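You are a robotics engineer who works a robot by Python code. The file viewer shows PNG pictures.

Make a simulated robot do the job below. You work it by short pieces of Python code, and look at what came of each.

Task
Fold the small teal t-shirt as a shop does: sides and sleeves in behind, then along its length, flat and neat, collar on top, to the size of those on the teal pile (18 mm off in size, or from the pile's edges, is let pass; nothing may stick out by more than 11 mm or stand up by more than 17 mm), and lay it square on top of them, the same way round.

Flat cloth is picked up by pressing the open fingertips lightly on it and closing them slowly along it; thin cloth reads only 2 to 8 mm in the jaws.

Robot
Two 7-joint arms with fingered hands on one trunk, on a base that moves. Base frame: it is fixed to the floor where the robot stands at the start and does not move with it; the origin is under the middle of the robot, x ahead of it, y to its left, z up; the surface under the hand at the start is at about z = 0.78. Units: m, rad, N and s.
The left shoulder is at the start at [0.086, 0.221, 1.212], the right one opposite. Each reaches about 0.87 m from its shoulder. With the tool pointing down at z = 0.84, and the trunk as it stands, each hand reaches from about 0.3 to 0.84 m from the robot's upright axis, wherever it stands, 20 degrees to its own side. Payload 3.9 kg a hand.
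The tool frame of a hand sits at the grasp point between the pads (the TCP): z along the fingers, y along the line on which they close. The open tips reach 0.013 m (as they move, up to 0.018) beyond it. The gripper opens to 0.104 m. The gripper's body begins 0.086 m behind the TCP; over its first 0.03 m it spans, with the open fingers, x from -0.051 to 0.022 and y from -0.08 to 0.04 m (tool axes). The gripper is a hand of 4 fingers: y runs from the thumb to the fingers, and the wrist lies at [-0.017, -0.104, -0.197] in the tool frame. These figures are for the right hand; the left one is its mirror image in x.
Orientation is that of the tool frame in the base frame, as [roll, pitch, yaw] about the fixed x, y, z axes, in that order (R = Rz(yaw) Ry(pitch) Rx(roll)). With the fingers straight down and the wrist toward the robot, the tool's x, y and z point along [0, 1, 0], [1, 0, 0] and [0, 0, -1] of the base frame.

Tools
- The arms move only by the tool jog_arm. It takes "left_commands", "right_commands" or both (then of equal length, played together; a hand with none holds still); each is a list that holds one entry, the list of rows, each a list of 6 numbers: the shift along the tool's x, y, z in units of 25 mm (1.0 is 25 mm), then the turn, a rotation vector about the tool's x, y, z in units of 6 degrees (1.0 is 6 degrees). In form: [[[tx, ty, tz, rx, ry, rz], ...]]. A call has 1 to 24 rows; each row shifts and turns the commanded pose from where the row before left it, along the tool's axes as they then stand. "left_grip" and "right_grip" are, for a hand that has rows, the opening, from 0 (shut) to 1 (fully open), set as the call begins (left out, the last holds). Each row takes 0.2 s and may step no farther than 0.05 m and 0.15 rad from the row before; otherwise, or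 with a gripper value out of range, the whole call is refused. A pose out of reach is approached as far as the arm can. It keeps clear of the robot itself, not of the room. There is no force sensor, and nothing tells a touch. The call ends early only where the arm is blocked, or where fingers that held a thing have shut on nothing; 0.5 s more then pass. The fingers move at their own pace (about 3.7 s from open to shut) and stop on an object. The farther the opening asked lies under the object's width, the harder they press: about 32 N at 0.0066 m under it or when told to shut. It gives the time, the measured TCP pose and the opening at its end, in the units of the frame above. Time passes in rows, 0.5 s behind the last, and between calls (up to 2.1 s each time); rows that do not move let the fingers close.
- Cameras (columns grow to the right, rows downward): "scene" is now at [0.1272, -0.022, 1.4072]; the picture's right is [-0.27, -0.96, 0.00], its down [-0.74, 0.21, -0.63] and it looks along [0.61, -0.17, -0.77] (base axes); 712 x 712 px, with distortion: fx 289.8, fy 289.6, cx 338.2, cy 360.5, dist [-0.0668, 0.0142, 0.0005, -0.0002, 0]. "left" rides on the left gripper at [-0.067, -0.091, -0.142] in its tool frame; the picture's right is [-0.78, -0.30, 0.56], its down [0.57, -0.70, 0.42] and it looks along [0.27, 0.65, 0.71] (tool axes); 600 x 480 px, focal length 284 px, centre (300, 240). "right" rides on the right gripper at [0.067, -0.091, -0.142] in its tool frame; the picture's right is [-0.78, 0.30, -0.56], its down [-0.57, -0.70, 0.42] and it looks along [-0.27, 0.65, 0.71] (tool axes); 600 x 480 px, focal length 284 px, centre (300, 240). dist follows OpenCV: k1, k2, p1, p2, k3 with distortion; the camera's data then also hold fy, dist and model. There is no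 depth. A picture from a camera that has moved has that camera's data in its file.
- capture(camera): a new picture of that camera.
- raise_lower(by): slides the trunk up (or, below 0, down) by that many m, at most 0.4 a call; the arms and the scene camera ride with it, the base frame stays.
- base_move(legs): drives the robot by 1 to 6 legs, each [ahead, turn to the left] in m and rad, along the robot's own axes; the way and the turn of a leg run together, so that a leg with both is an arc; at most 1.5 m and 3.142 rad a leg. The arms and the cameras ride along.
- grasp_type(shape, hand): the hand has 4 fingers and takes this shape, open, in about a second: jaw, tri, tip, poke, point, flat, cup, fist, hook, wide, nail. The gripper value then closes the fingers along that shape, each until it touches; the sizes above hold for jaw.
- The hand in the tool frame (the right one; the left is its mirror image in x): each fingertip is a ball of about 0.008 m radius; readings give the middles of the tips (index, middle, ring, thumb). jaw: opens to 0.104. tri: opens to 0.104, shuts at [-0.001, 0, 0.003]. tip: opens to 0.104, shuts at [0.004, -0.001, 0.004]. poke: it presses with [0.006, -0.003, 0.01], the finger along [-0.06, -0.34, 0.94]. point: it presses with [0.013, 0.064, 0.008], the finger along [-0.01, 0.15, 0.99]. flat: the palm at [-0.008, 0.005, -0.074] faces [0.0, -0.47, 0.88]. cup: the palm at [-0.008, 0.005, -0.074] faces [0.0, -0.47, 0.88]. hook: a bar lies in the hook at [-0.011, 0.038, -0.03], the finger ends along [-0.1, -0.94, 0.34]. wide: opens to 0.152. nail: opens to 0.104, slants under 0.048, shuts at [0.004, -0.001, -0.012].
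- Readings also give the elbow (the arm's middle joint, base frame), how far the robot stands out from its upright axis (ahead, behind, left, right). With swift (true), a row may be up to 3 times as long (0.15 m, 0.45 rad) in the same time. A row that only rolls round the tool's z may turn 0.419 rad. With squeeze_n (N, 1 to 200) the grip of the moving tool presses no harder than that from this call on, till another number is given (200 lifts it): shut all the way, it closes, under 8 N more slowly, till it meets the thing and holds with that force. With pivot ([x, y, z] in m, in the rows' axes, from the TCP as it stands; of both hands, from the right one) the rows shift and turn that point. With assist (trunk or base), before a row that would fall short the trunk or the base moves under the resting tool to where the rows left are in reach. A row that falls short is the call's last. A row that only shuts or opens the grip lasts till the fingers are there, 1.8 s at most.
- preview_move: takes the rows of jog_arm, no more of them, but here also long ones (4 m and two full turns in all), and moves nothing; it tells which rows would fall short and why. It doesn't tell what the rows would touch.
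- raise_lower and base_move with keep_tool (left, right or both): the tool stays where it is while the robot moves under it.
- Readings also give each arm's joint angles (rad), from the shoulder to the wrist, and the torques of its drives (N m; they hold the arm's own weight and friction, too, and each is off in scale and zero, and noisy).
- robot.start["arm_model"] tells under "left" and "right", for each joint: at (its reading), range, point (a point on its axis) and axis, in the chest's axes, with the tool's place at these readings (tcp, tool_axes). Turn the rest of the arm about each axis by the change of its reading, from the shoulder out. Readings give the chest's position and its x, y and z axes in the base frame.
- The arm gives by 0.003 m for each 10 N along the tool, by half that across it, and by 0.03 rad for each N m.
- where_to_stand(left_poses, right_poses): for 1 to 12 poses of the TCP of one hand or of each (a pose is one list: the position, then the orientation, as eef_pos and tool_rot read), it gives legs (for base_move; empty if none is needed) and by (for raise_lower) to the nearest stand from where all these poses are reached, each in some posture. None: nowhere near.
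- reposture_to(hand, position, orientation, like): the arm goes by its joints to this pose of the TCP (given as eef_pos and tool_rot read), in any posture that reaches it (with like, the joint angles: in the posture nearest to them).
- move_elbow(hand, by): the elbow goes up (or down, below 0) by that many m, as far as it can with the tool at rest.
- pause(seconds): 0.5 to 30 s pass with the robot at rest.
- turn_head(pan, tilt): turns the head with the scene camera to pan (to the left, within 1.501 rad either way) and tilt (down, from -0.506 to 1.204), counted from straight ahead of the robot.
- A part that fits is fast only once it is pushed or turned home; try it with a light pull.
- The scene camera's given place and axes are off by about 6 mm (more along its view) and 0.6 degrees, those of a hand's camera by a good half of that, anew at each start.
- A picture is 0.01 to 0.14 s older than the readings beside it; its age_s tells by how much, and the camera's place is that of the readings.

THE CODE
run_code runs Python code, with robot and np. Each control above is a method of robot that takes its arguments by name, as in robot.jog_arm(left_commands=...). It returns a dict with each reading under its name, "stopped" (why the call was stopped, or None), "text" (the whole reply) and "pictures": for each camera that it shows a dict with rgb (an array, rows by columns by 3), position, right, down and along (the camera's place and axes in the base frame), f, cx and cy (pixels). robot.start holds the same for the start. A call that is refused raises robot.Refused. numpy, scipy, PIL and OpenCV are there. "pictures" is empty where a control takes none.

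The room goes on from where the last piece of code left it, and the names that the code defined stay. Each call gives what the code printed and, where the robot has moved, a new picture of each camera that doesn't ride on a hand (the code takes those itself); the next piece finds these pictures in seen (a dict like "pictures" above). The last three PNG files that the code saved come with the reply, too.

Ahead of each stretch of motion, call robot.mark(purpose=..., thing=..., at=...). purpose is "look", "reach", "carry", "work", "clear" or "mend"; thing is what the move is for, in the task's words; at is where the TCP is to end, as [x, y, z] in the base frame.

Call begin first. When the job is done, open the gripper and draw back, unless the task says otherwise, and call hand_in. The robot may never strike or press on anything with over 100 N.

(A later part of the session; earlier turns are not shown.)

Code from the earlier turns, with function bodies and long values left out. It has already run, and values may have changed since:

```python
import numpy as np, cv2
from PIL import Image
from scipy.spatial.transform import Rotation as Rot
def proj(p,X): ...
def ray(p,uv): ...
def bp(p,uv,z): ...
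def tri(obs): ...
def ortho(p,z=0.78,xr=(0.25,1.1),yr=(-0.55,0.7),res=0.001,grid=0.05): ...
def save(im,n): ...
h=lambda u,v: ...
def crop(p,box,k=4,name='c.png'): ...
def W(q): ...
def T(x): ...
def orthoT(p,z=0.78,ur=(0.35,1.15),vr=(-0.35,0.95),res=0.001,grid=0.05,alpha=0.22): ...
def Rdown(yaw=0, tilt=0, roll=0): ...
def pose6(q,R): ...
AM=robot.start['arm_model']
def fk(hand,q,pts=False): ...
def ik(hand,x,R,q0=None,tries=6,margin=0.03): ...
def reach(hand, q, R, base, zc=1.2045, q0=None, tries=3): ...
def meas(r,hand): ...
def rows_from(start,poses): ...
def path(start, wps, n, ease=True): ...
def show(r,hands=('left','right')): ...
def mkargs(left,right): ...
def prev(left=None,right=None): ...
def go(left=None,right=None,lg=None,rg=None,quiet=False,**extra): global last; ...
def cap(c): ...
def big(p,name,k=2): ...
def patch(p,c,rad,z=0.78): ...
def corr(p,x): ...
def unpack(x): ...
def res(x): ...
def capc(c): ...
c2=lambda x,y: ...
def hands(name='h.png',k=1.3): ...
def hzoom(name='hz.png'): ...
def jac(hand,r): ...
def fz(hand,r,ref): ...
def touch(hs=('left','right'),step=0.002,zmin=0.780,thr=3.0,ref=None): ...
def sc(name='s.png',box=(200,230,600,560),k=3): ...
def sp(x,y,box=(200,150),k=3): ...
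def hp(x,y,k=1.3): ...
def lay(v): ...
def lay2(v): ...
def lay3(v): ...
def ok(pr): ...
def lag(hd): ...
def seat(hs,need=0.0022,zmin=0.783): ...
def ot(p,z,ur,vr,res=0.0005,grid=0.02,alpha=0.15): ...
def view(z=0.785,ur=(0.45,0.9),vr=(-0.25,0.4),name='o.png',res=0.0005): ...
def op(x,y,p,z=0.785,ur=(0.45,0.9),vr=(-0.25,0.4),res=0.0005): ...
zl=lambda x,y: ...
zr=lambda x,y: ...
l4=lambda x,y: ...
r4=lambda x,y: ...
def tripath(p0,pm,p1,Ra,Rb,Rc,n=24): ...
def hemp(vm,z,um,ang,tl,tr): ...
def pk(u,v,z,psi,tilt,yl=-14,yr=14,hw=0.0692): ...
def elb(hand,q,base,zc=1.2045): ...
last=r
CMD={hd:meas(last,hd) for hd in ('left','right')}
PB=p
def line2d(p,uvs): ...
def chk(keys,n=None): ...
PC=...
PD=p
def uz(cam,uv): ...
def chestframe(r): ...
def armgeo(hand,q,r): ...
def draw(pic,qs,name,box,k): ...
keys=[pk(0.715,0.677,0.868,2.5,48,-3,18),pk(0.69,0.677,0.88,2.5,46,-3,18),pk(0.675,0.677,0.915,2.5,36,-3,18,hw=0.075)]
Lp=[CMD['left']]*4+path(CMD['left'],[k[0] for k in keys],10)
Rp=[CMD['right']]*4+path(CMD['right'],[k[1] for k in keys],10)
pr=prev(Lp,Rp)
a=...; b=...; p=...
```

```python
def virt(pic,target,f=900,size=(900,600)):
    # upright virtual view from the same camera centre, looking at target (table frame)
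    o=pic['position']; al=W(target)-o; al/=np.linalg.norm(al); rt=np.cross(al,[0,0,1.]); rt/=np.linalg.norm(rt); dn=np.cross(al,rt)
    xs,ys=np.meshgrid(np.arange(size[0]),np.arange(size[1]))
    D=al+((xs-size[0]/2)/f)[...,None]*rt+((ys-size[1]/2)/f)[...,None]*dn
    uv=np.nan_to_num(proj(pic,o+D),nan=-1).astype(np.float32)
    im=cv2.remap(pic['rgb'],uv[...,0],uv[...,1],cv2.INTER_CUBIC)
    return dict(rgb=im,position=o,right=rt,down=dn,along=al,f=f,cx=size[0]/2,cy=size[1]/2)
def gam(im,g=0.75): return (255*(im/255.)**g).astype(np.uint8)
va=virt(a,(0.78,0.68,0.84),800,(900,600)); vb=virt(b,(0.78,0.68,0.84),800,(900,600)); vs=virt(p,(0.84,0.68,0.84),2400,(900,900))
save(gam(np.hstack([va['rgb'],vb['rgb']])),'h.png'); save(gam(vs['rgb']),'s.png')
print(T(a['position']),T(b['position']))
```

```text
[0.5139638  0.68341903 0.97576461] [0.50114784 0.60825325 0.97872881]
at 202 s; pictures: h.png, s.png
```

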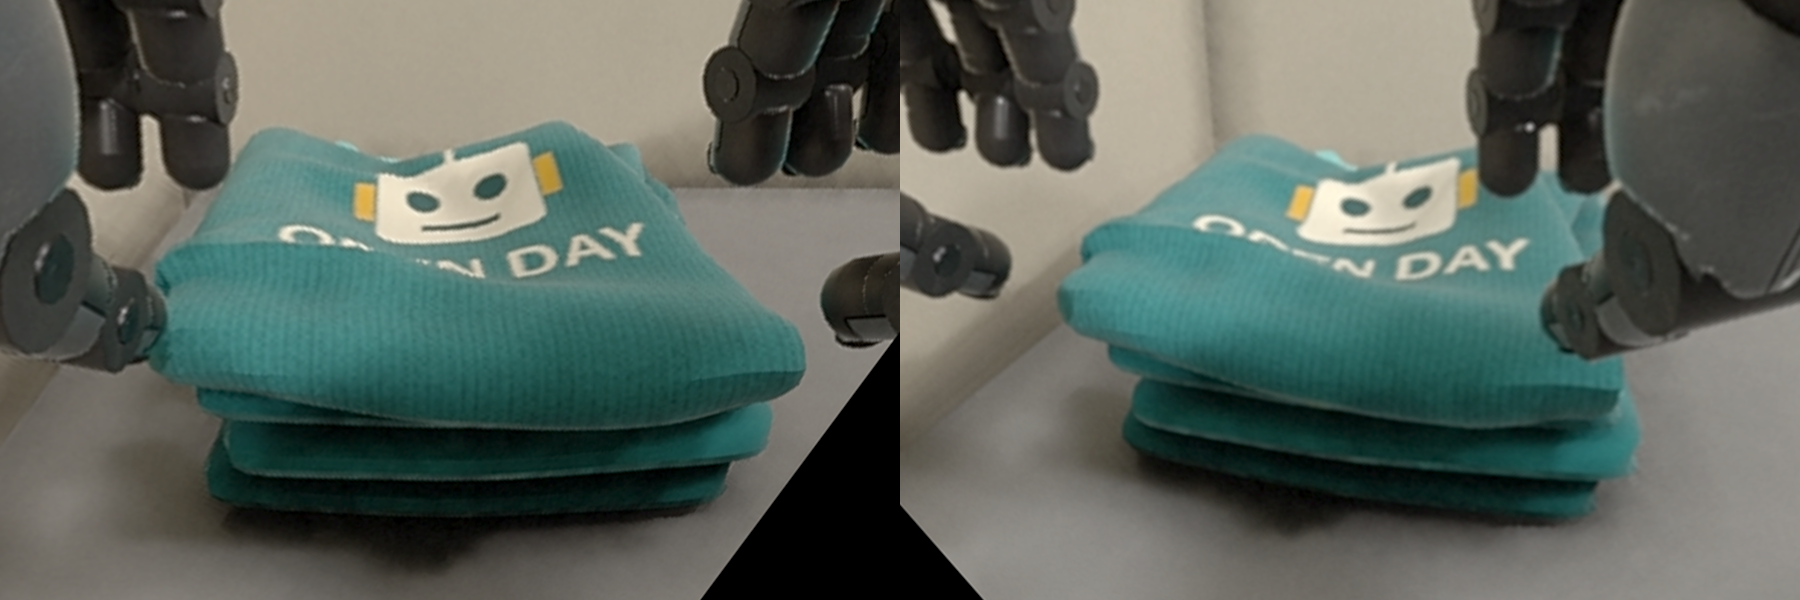

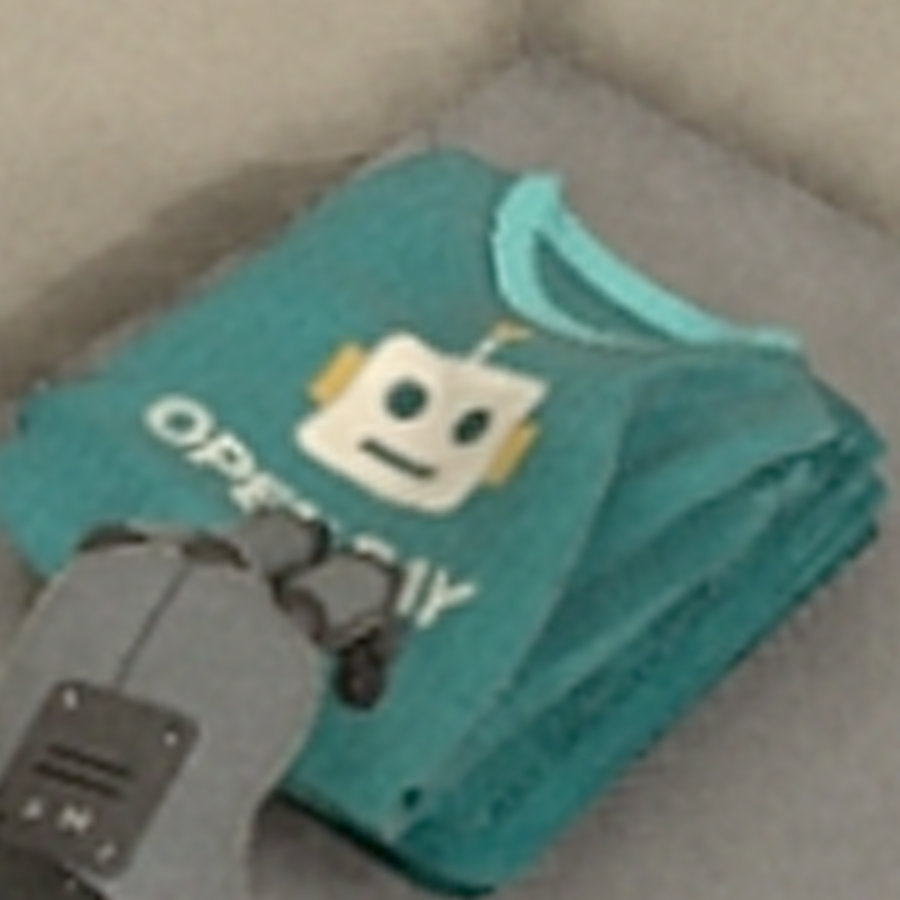

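```python
F={'Leye':[(422,201),(455,207),(405,400)],'Reye':[(489,187),(517,196),(472,426)],'faceTR':[(526,143),(557,158),(548,384)],'faceTL':[(378,178),(418,182),(400,332)],
'faceBL':[(380,240),(408,242),(296,435)],'faceBR':[(545,218),(552,232),(450,512)],'O':[(303,237),(312,225),(172,420)],'Y':[(642,224),(628,240),(475,592)],'ridge':[(555,122),None,(625,385)],
'Lfar':[(275,128),(355,137),(420,165)],'Lbump':[(165,255),(190,230),(25,395)],'NR':[(803,370),(720,400),(390,835)],'NL':[(152,355),(160,300),(5,500)],'Rsh':[(635,145),(705,175),(800,345)]}
for k,v in F.items():
    X,e=tri([(c,uv) for c,uv in zip((va,vb,vs),v) if uv is not None]); print(k,np.round(T(X),3),np.round(np.abs(e).max(),1))
```

```text
Leye [0.831 0.691 0.861] 2.0
Reye [0.833 0.663 0.867] 2.6
faceTR [0.852 0.648 0.881] 5.2
faceTL [0.85  0.712 0.865] 3.7
faceBL [0.798 0.706 0.857] 7.4
faceBR [0.802 0.644 0.865] 3.6
O [0.766 0.731 0.872] 2.3
Y [0.779 0.613 0.872] 3.5
ridge [0.868 0.631 0.883] 2.8
Lfar [0.917 0.768 0.867] 3.5
Lbump [0.739 0.768 0.877] 4.3
NR [0.708 0.581 0.854] 4.2
NL [0.719 0.766 0.854] 14.4
Rsh [0.916 0.589 0.867] 59.8
at 202 s; pictures: none, as the robot has not moved
```

```python
tg=[(np.array([0.76,0.53,0.945]),Rdown(52,26)),(np.array([0.865,0.505,0.915]),Rdown(85,18))]
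Rp=path(CMD['right'],tg,14)
pr=prev(None,Rp)
if ok(pr):
    robot.mark(purpose='mend',thing='ridge in the small teal t-shirt',at=list(W(tg[-1][0])))
    go(None,Rp,rg=0.8)
    p=capc('scene'); a,b=capc('left'),capc('right')
    va=virt(a,(0.78,0.68,0.84),800,(900,600)); vb=virt(b,(0.84,0.63,0.84),800,(900,600)); vs=virt(p,(0.84,0.68,0.84),2200,(900,900))
    save(gam(np.hstack([va['rgb'],vb['rgb']])),'h.png'); save(gam(vs['rgb']),'s.png')
    save(np.hstack([ot(PC,0.825,(0.68,1.02),(0.53,0.83),0.0004),ot(p,0.85,(0.68,1.02),(0.53,0.83),0.0004)]),'o.png')
    print(T(b['position']))
```

```text
every row is in reach
right fingertips at the last pose, as now bent (base frame): [[0.991, 0.17, 0.918], [1.008, 0.162, 0.918], [1.026, 0.152, 0.922], [0.981, 0.133, 0.907]]
t 205.1 stopped None chest z 1.2047
left pos [0.6704 0.7508 0.9152] err mm [-1.3 -1.1  0.2] rot err [-0.002 -0.001  0.001] w 0.023
   tips [[-0.0092, 0.0194, 0.0036], [0.0112, 0.0191, 0.0041], [0.0306, 0.0204, -0.0001], [0.0001, -0.0203, 0.0029]]
   q [0.08, 1.246, -0.408, 2.002, 1.634, -0.171, -0.515] tq [9.93, 10.42, 8.63, 3.48, -0.18, 0.9, -0.03] elbow [0.146 0.663 1.104]
right pos [0.8645 0.5054 0.9156] err mm [-0.5  0.4  0.6] rot err [ 0.001 -0.005  0.003] w 0.0828
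   tips [[0.0108, 0.0489, 0.0042], [-0.011, 0.049, 0.0043], [-0.0344, 0.0493, 0.0007], [0.001, -0.0508, 0.0029]]
   q [1.009, 1.15, -1.403, 1.95, 0.658, -0.305, 0.717] tq [15.81, 5.09, 9.73, 2.32, -0.67, 0.84, 0.13] elbow [0.831 0.009 1.168]
[0.78435775 0.37764013 1.02572548]
at 205 s; pictures: scene, h.png, s.png, o.png
```

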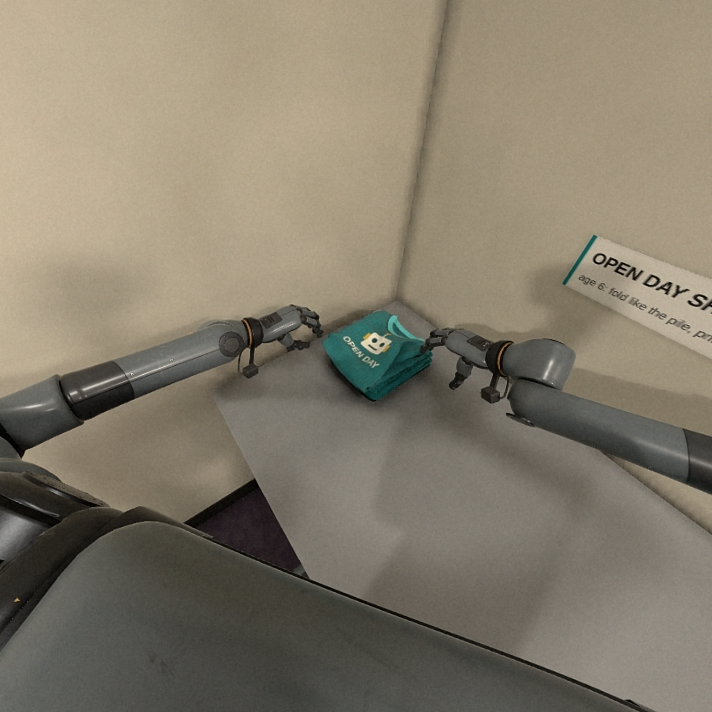

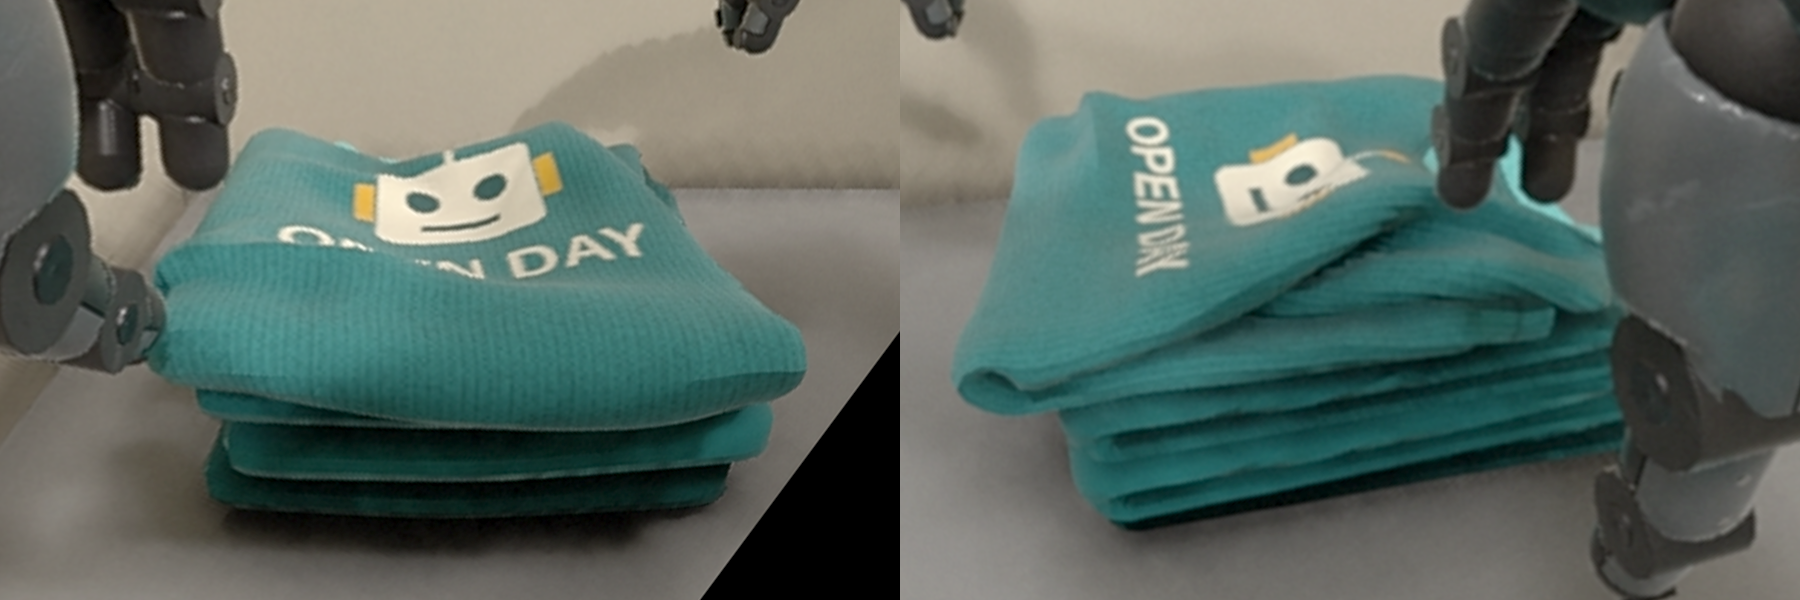

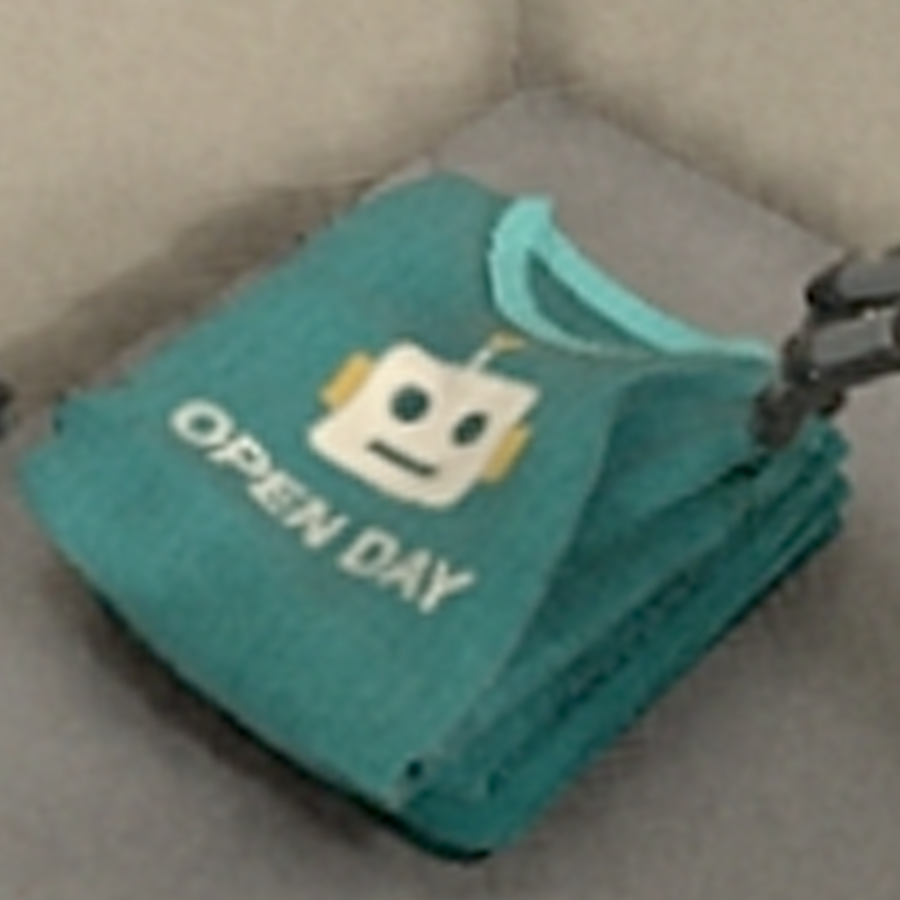

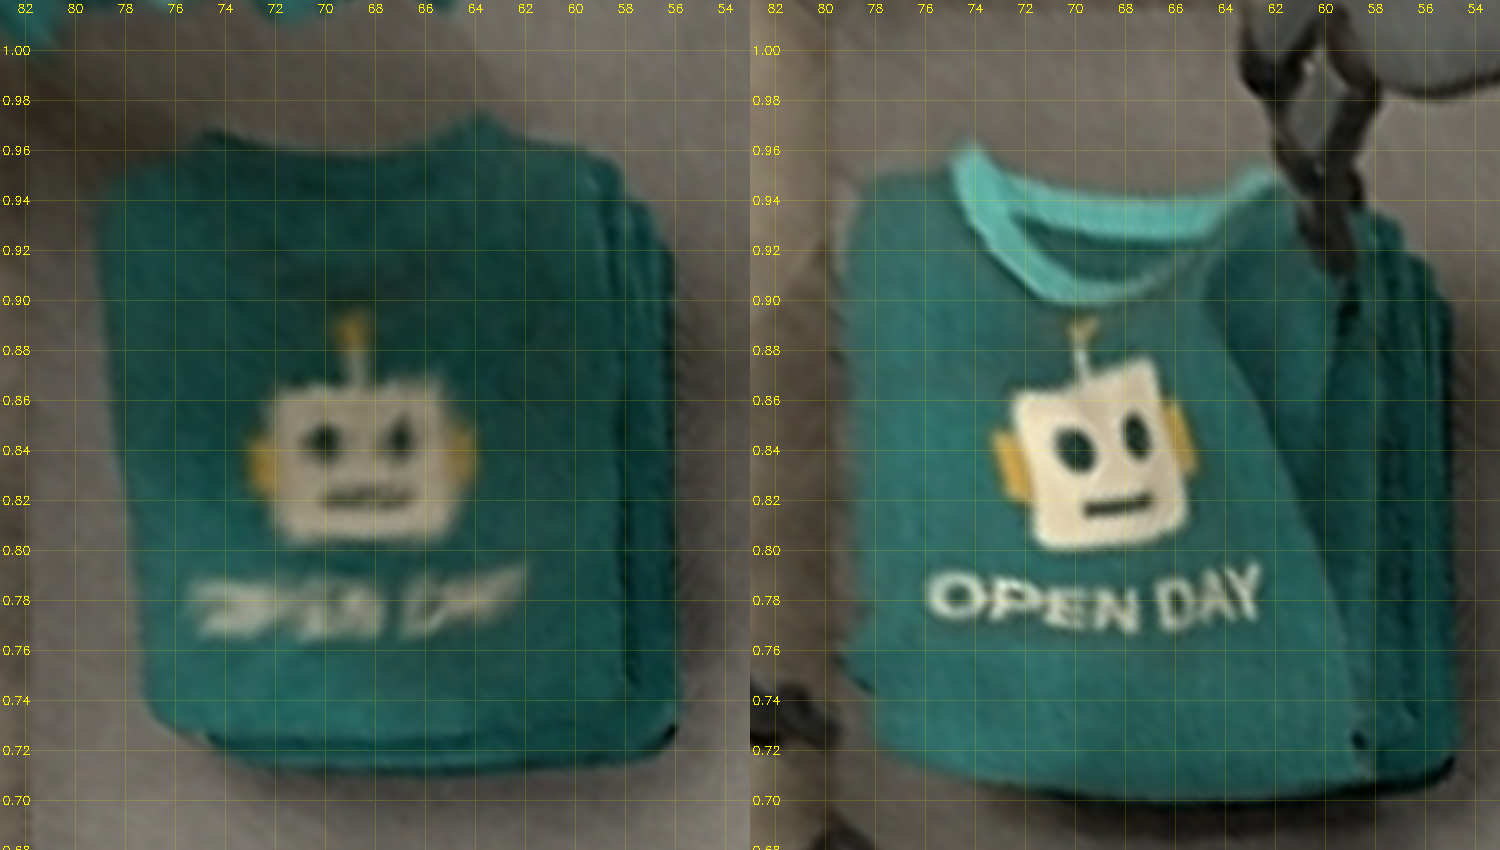

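```python
F={'hemR':[None,(648,322),(742,492)],'NRtop':[(800,345),(60,378),(392,800)],'Y':[(642,224),(283,268),(472,578)],'O':[(303,237),(248,128),(195,422)],'Lbump':[(165,255),(187,93),(62,400)],'pleat start':[None,(345,313),(520,620)],'crestpk':[(555,122),(520,178),(615,385)],'Leye':[(422,201),(400,176),(407,403)]}
for k,v in F.items():
    X,e=tri([(c,uv) for c,uv in zip((va,vb,vs),v) if uv is not None]); print(k,np.round(T(X),3),np.round(np.abs(e).max(),1))
for nm,uv in [('hem end',(650,322)),('hem edge mid',(400,362)),('hem edge near',(200,392)),('band edge',(500,300)),('shoulder',(700,305)),('nose',(55,385))]:
    print(nm,[np.round(T(bp(vb,[uv],z))[0],3).tolist() for z in (0.835,0.845,0.855)])
PE=(p,a,b); VE=(va,vb,vs)
vb2=virt(b,(0.83,0.60,0.84),1400,(1600,800)); save(gam(vb2['rgb']),'h.png')
```

```text
hemR [0.903 0.593 0.84 ] 16.5
NRtop [0.707 0.582 0.862] 12.0
Y [0.778 0.613 0.873] 5.8
O [0.767 0.731 0.874] 6.8
Lbump [0.739 0.768 0.879] 6.4
pleat start [0.794 0.605 0.854] 15.3
crestpk [0.868 0.632 0.886] 8.9
Leye [0.831 0.692 0.863] 4.9
hem end [[0.915, 0.605, 0.835], [0.908, 0.593, 0.845], [0.901, 0.581, 0.855]]
hem edge mid [[0.815, 0.603, 0.835], [0.813, 0.591, 0.845], [0.812, 0.579, 0.855]]
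hem edge near [[0.744, 0.602, 0.835], [0.746, 0.59, 0.845], [0.748, 0.578, 0.855]]
band edge [[0.861, 0.632, 0.835], [0.857, 0.619, 0.845], [0.853, 0.606, 0.855]]
shoulder [[0.94, 0.612, 0.835], [0.931, 0.599, 0.845], [0.923, 0.587, 0.855]]
nose [[0.693, 0.616, 0.835], [0.698, 0.604, 0.845], [0.703, 0.591, 0.855]]
at 205 s; pictures: h.png
```

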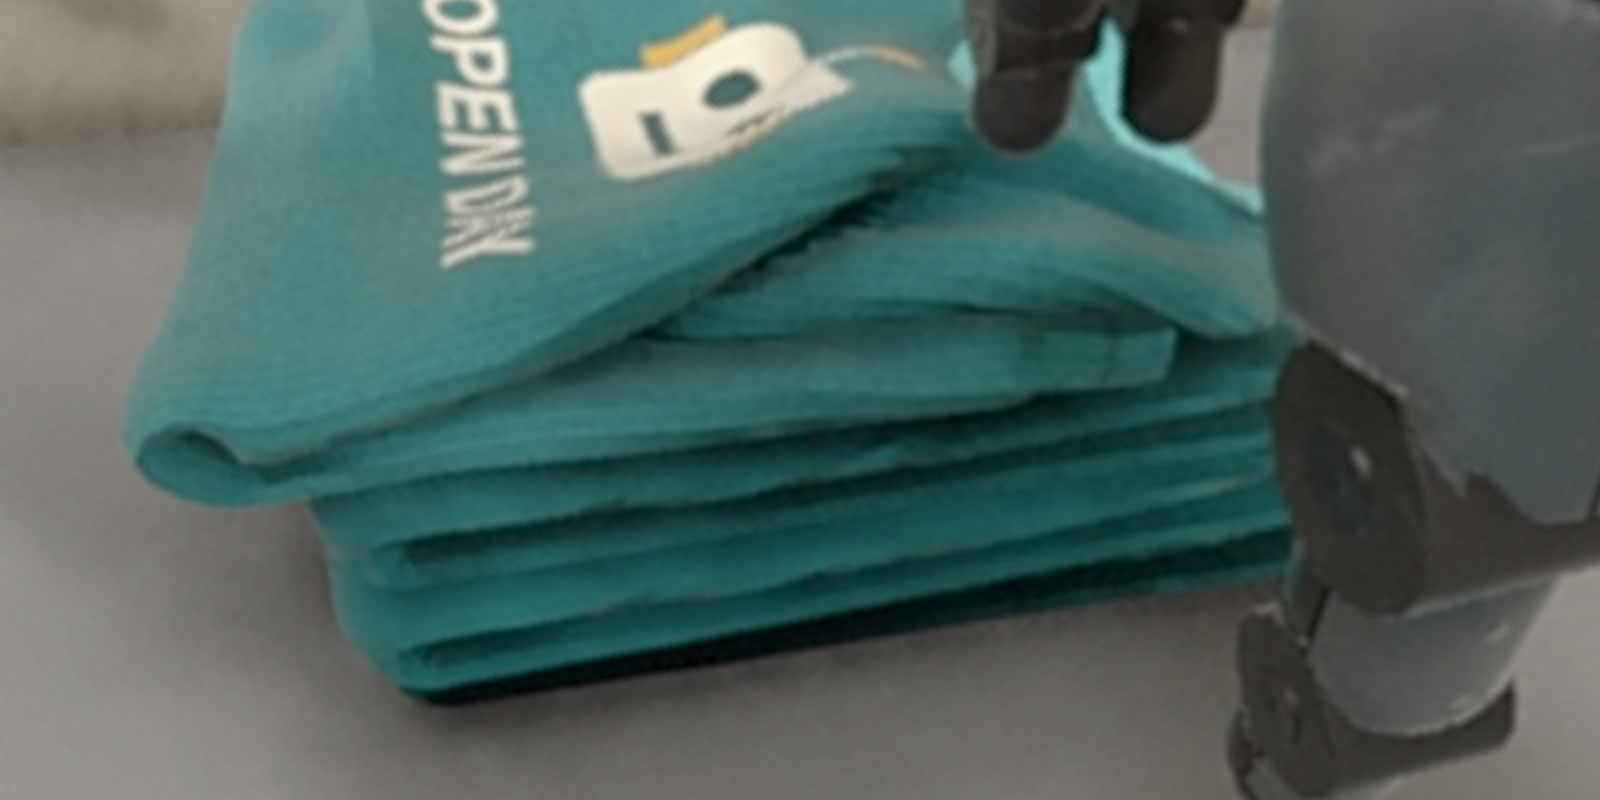

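```python
def tcp_for(hd,tip,R,i=1,tips=None):
    t=np.array((tips if tips is not None else last[hd+'_fingertips'])[i]); return np.array(tip)-R@t
Rr=Rdown(88,18)
def rt(u,v,z,R=None): 
    R=Rr if R is None else R
    return (tcp_for('right',(u,v,z),R),R)
Rp=path(CMD['right'],[rt(0.884,0.605,0.895),rt(0.884,0.618,0.872),rt(0.884,0.619,0.858)],9)
Rp+=path(Rp[-1],[rt(0.885,0.604,0.857)],5)
pr=prev(None,Rp)
def look(tb=(0.83,0.62,0.84),fb=900,z=0.85,ta=(0.78,0.68,0.84),fa=800):
    global p,a,b,va,vb,vs
    p=capc('scene'); a,b=capc('left'),capc('right')
    va=virt(a,ta,fa,(900,600)); vb=virt(b,tb,fb,(900,600)); vs=virt(p,(0.84,0.68,0.84),2200,(900,900))
    save(gam(np.hstack([va['rgb'],vb['rgb']])),'h.png')
    save(np.hstack([gam(vs['rgb'])[25:875],gam(ot(p,z,(0.68,1.02),(0.53,0.83),0.0004),0.85)]),'o.png')
if ok(pr):
    robot.mark(purpose='mend',thing='ridge in the small teal t-shirt',at=list(W(Rp[-1][0])))
    go(None,Rp); look()
```

```text
every row is in reach
right fingertips at the last pose, as now bent (base frame): [[1.024, 0.243, 0.858], [1.045, 0.234, 0.858], [1.065, 0.224, 0.862], [0.996, 0.151, 0.828]]
t 208.4 stopped None chest z 1.2043
left pos [0.6702 0.7506 0.9154] err mm [-1.6 -1.3  0.4] rot err [-0.003 -0.001 -0.   ] w 0.023
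   tips [[-0.0092, 0.0194, 0.0036], [0.0112, 0.0191, 0.0041], [0.0306, 0.0204, -0.0001], [0.0001, -0.0203, 0.0029]]
   q [0.08, 1.246, -0.408, 2.002, 1.634, -0.171, -0.513] tq [10.11, 11.44, 8.33, 3.51, -0.3, 1.01, -0.01] elbow [0.146 0.663 1.104]
right pos [0.8711 0.5566 0.8475] err mm [-1.2  0.2  1.6] rot err [ 0.003 -0.002  0.   ] w 0.0842
   tips [[0.0108, 0.0489, 0.0042], [-0.0109, 0.0499, 0.0035], [-0.0344, 0.0493, 0.0007], [0.001, -0.0508, 0.0029]]
   q [1.023, 0.894, -1.489, 1.634, 0.684, -0.188, 0.635] tq [17.01, 4.36, 7.75, 1.48, -0.41, 0.4, 0.07] elbow [0.83  0.073 1.129]
at 209 s; pictures: scene, h.png, o.png
```

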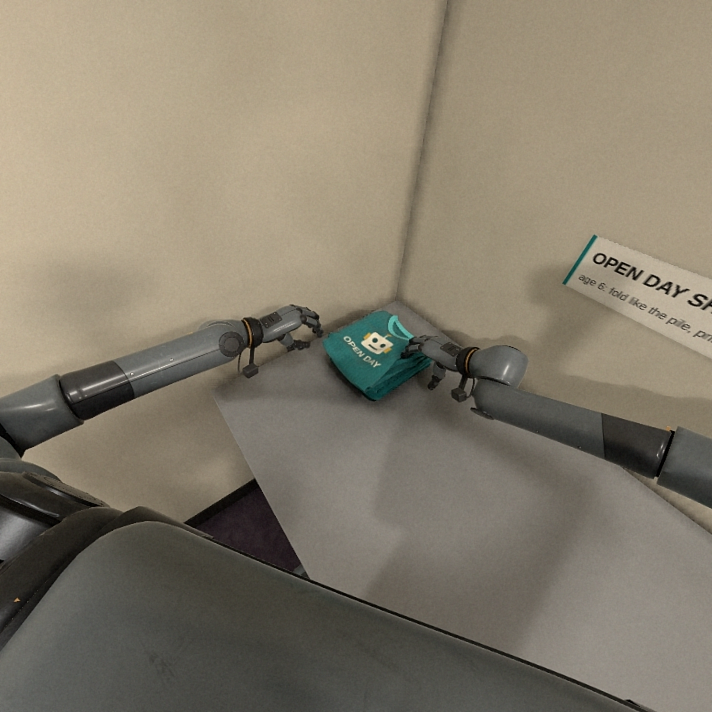

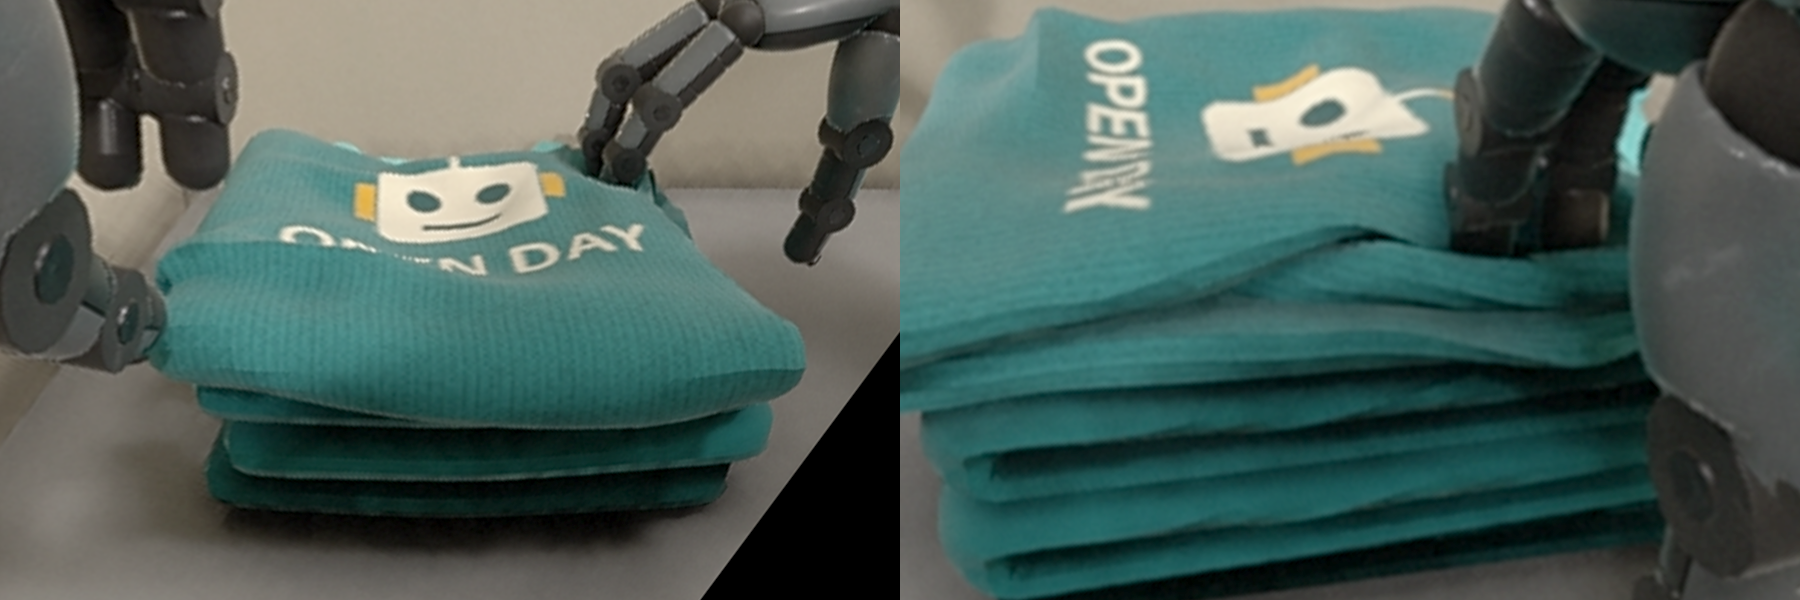

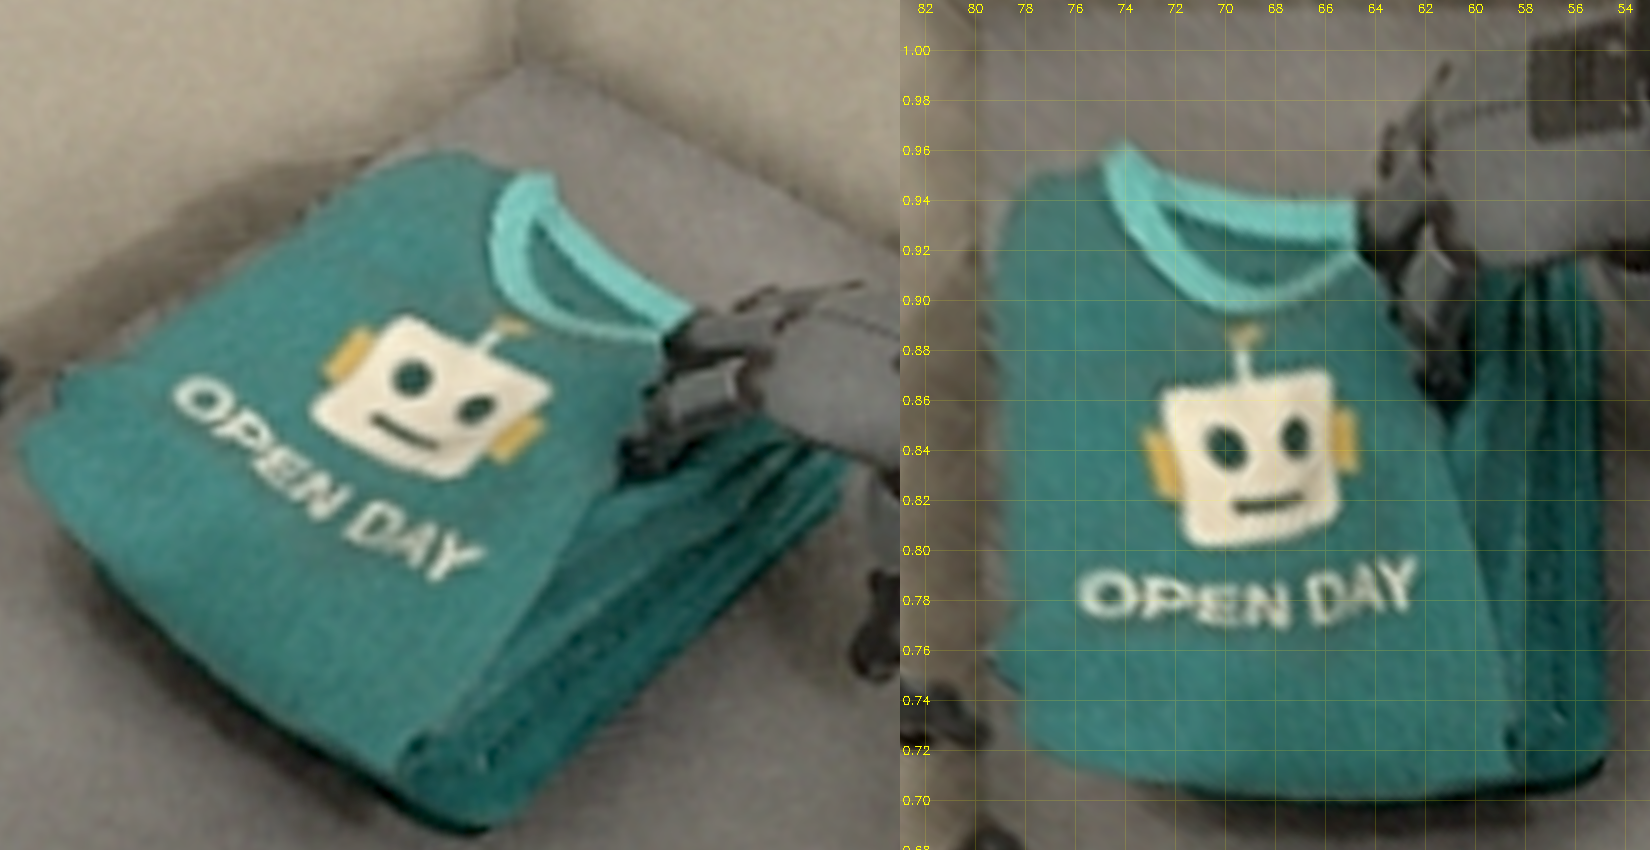

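```python
vb2=virt(b,(0.845,0.60,0.85),1500,(1600,800)); save(gam(vb2['rgb']),'h.png')
save(np.hstack([gam(ot(PE[2],0.85,(0.68,0.98),(0.55,0.70),0.0003)),gam(ot(b,0.85,(0.68,0.98),(0.55,0.70),0.0003))]),'o.png')
```

```text
at 209 s; pictures: h.png, o.png
```

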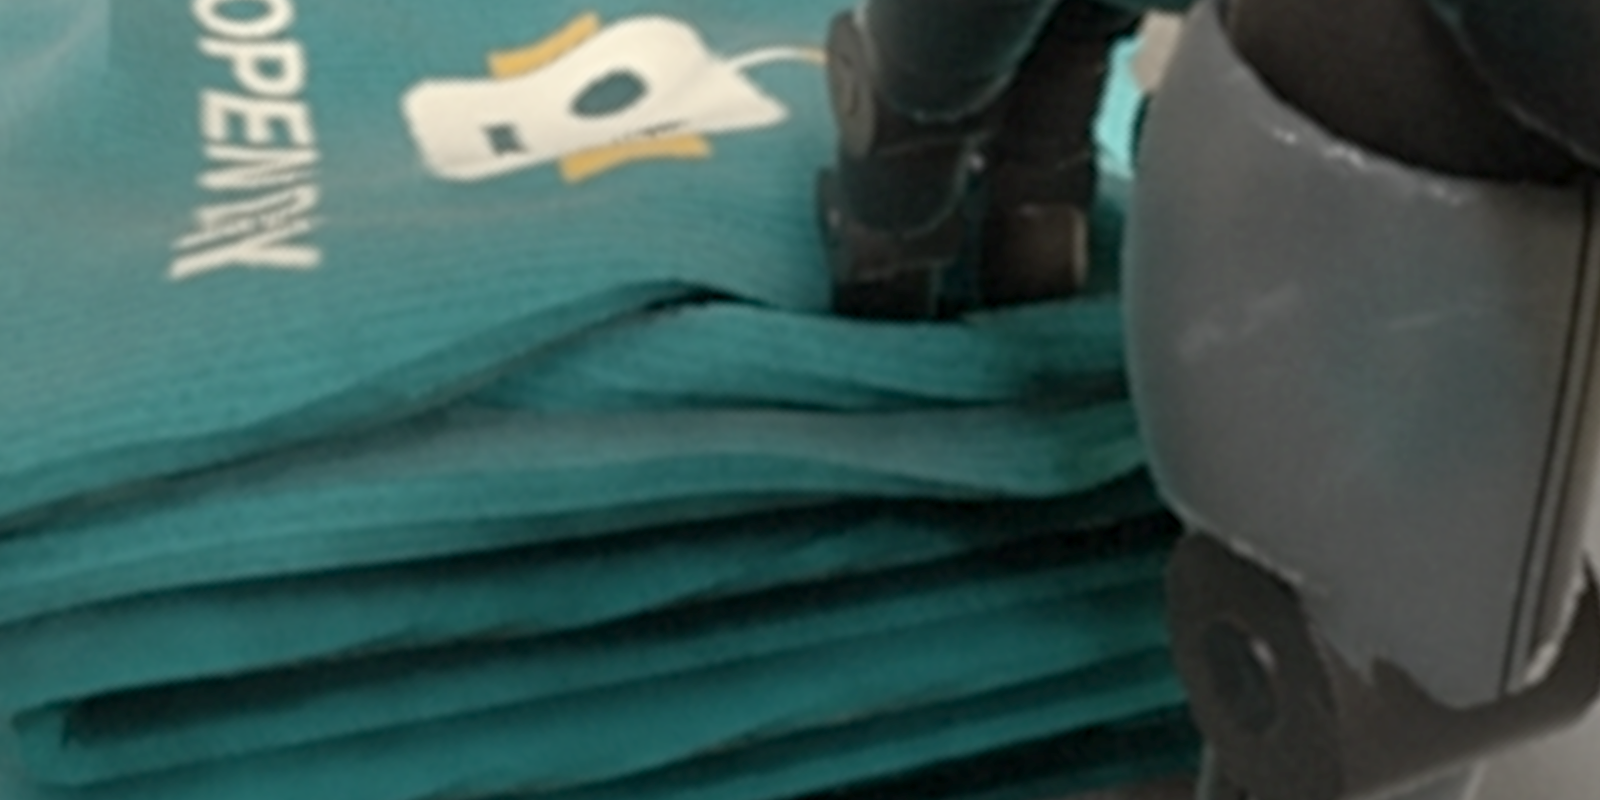

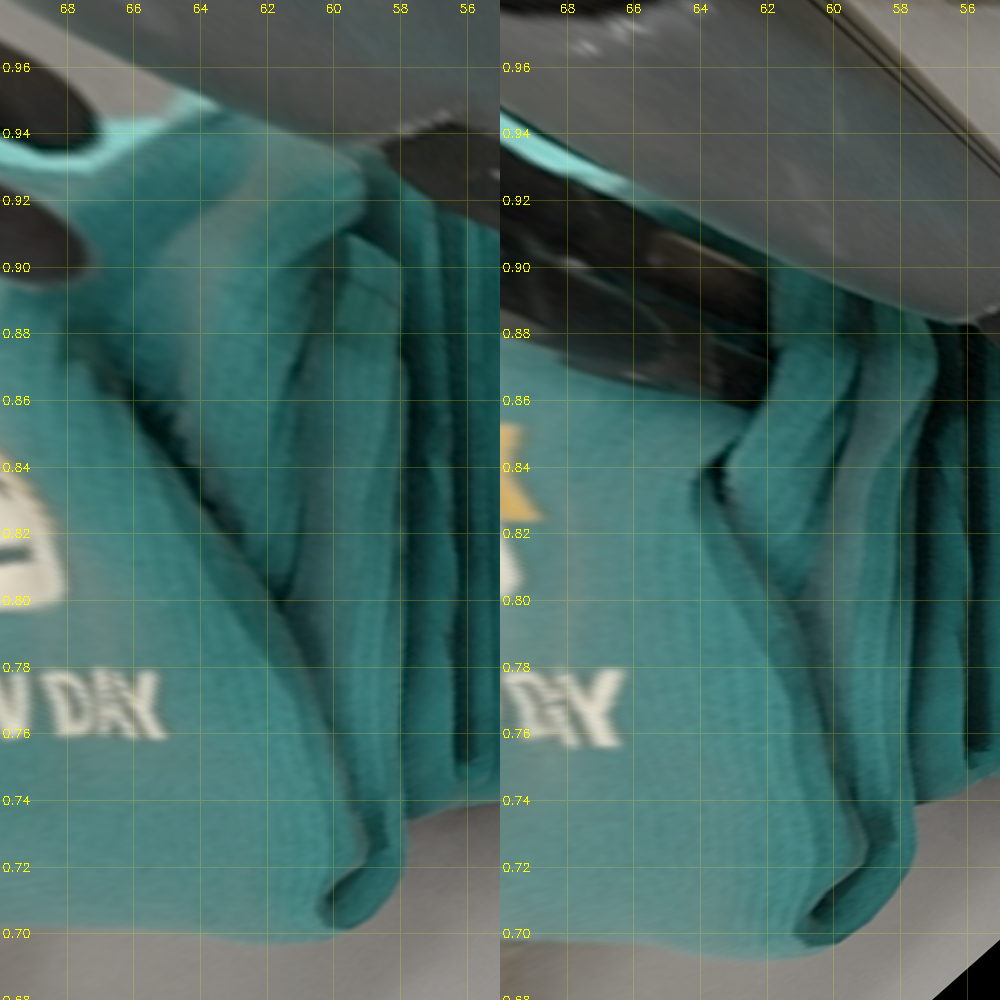

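```python
Rp=path(CMD['right'],[rt(0.885,0.598,0.875),rt(0.872,0.585,0.905),rt(0.85,0.58,0.915)],8)
pr=prev(None,Rp)
if ok(pr):
    go(None,Rp); look()
    save(gam(virt(b,(0.83,0.62,0.85),1300,(1600,800))['rgb']),'c.png')
```

```text
every row is in reach
right fingertips at the last pose, as now bent (base frame): [[0.983, 0.233, 0.915], [1.003, 0.224, 0.915], [1.023, 0.214, 0.919], [0.955, 0.141, 0.885]]
t 211.3 stopped None chest z 1.2043
left pos [0.6703 0.7504 0.9156] err mm [-1.4 -1.5  0.6] rot err [-0.002 -0.001  0.001] w 0.023
   tips [[-0.0092, 0.0194, 0.0036], [0.0112, 0.0191, 0.0041], [0.0306, 0.0204, -0.0001], [0.0001, -0.0203, 0.0029]]
   q [0.08, 1.246, -0.408, 2.002, 1.634, -0.171, -0.513] tq [10.07, 11.53, 8.03, 3.41, -0.34, 1.04, 0.0] elbow [0.146 0.663 1.104]
right pos [0.8367 0.5319 0.9041] err mm [-0.7  0.   1.2] rot err [ 0.    -0.003 -0.001] w 0.0832
   tips [[0.0108, 0.0489, 0.0042], [-0.0112, 0.0494, 0.0043], [-0.0344, 0.0493, 0.0007], [0.001, -0.0508, 0.0029]]
   q [1.011, 1.049, -1.412, 1.913, 0.627, -0.328, 0.719] tq [16.49, 3.68, 9.65, 2.07, -0.66, 0.96, 0.02] elbow [0.833 0.033 1.152]
at 211 s; pictures: scene, h.png, o.png, c.png
```

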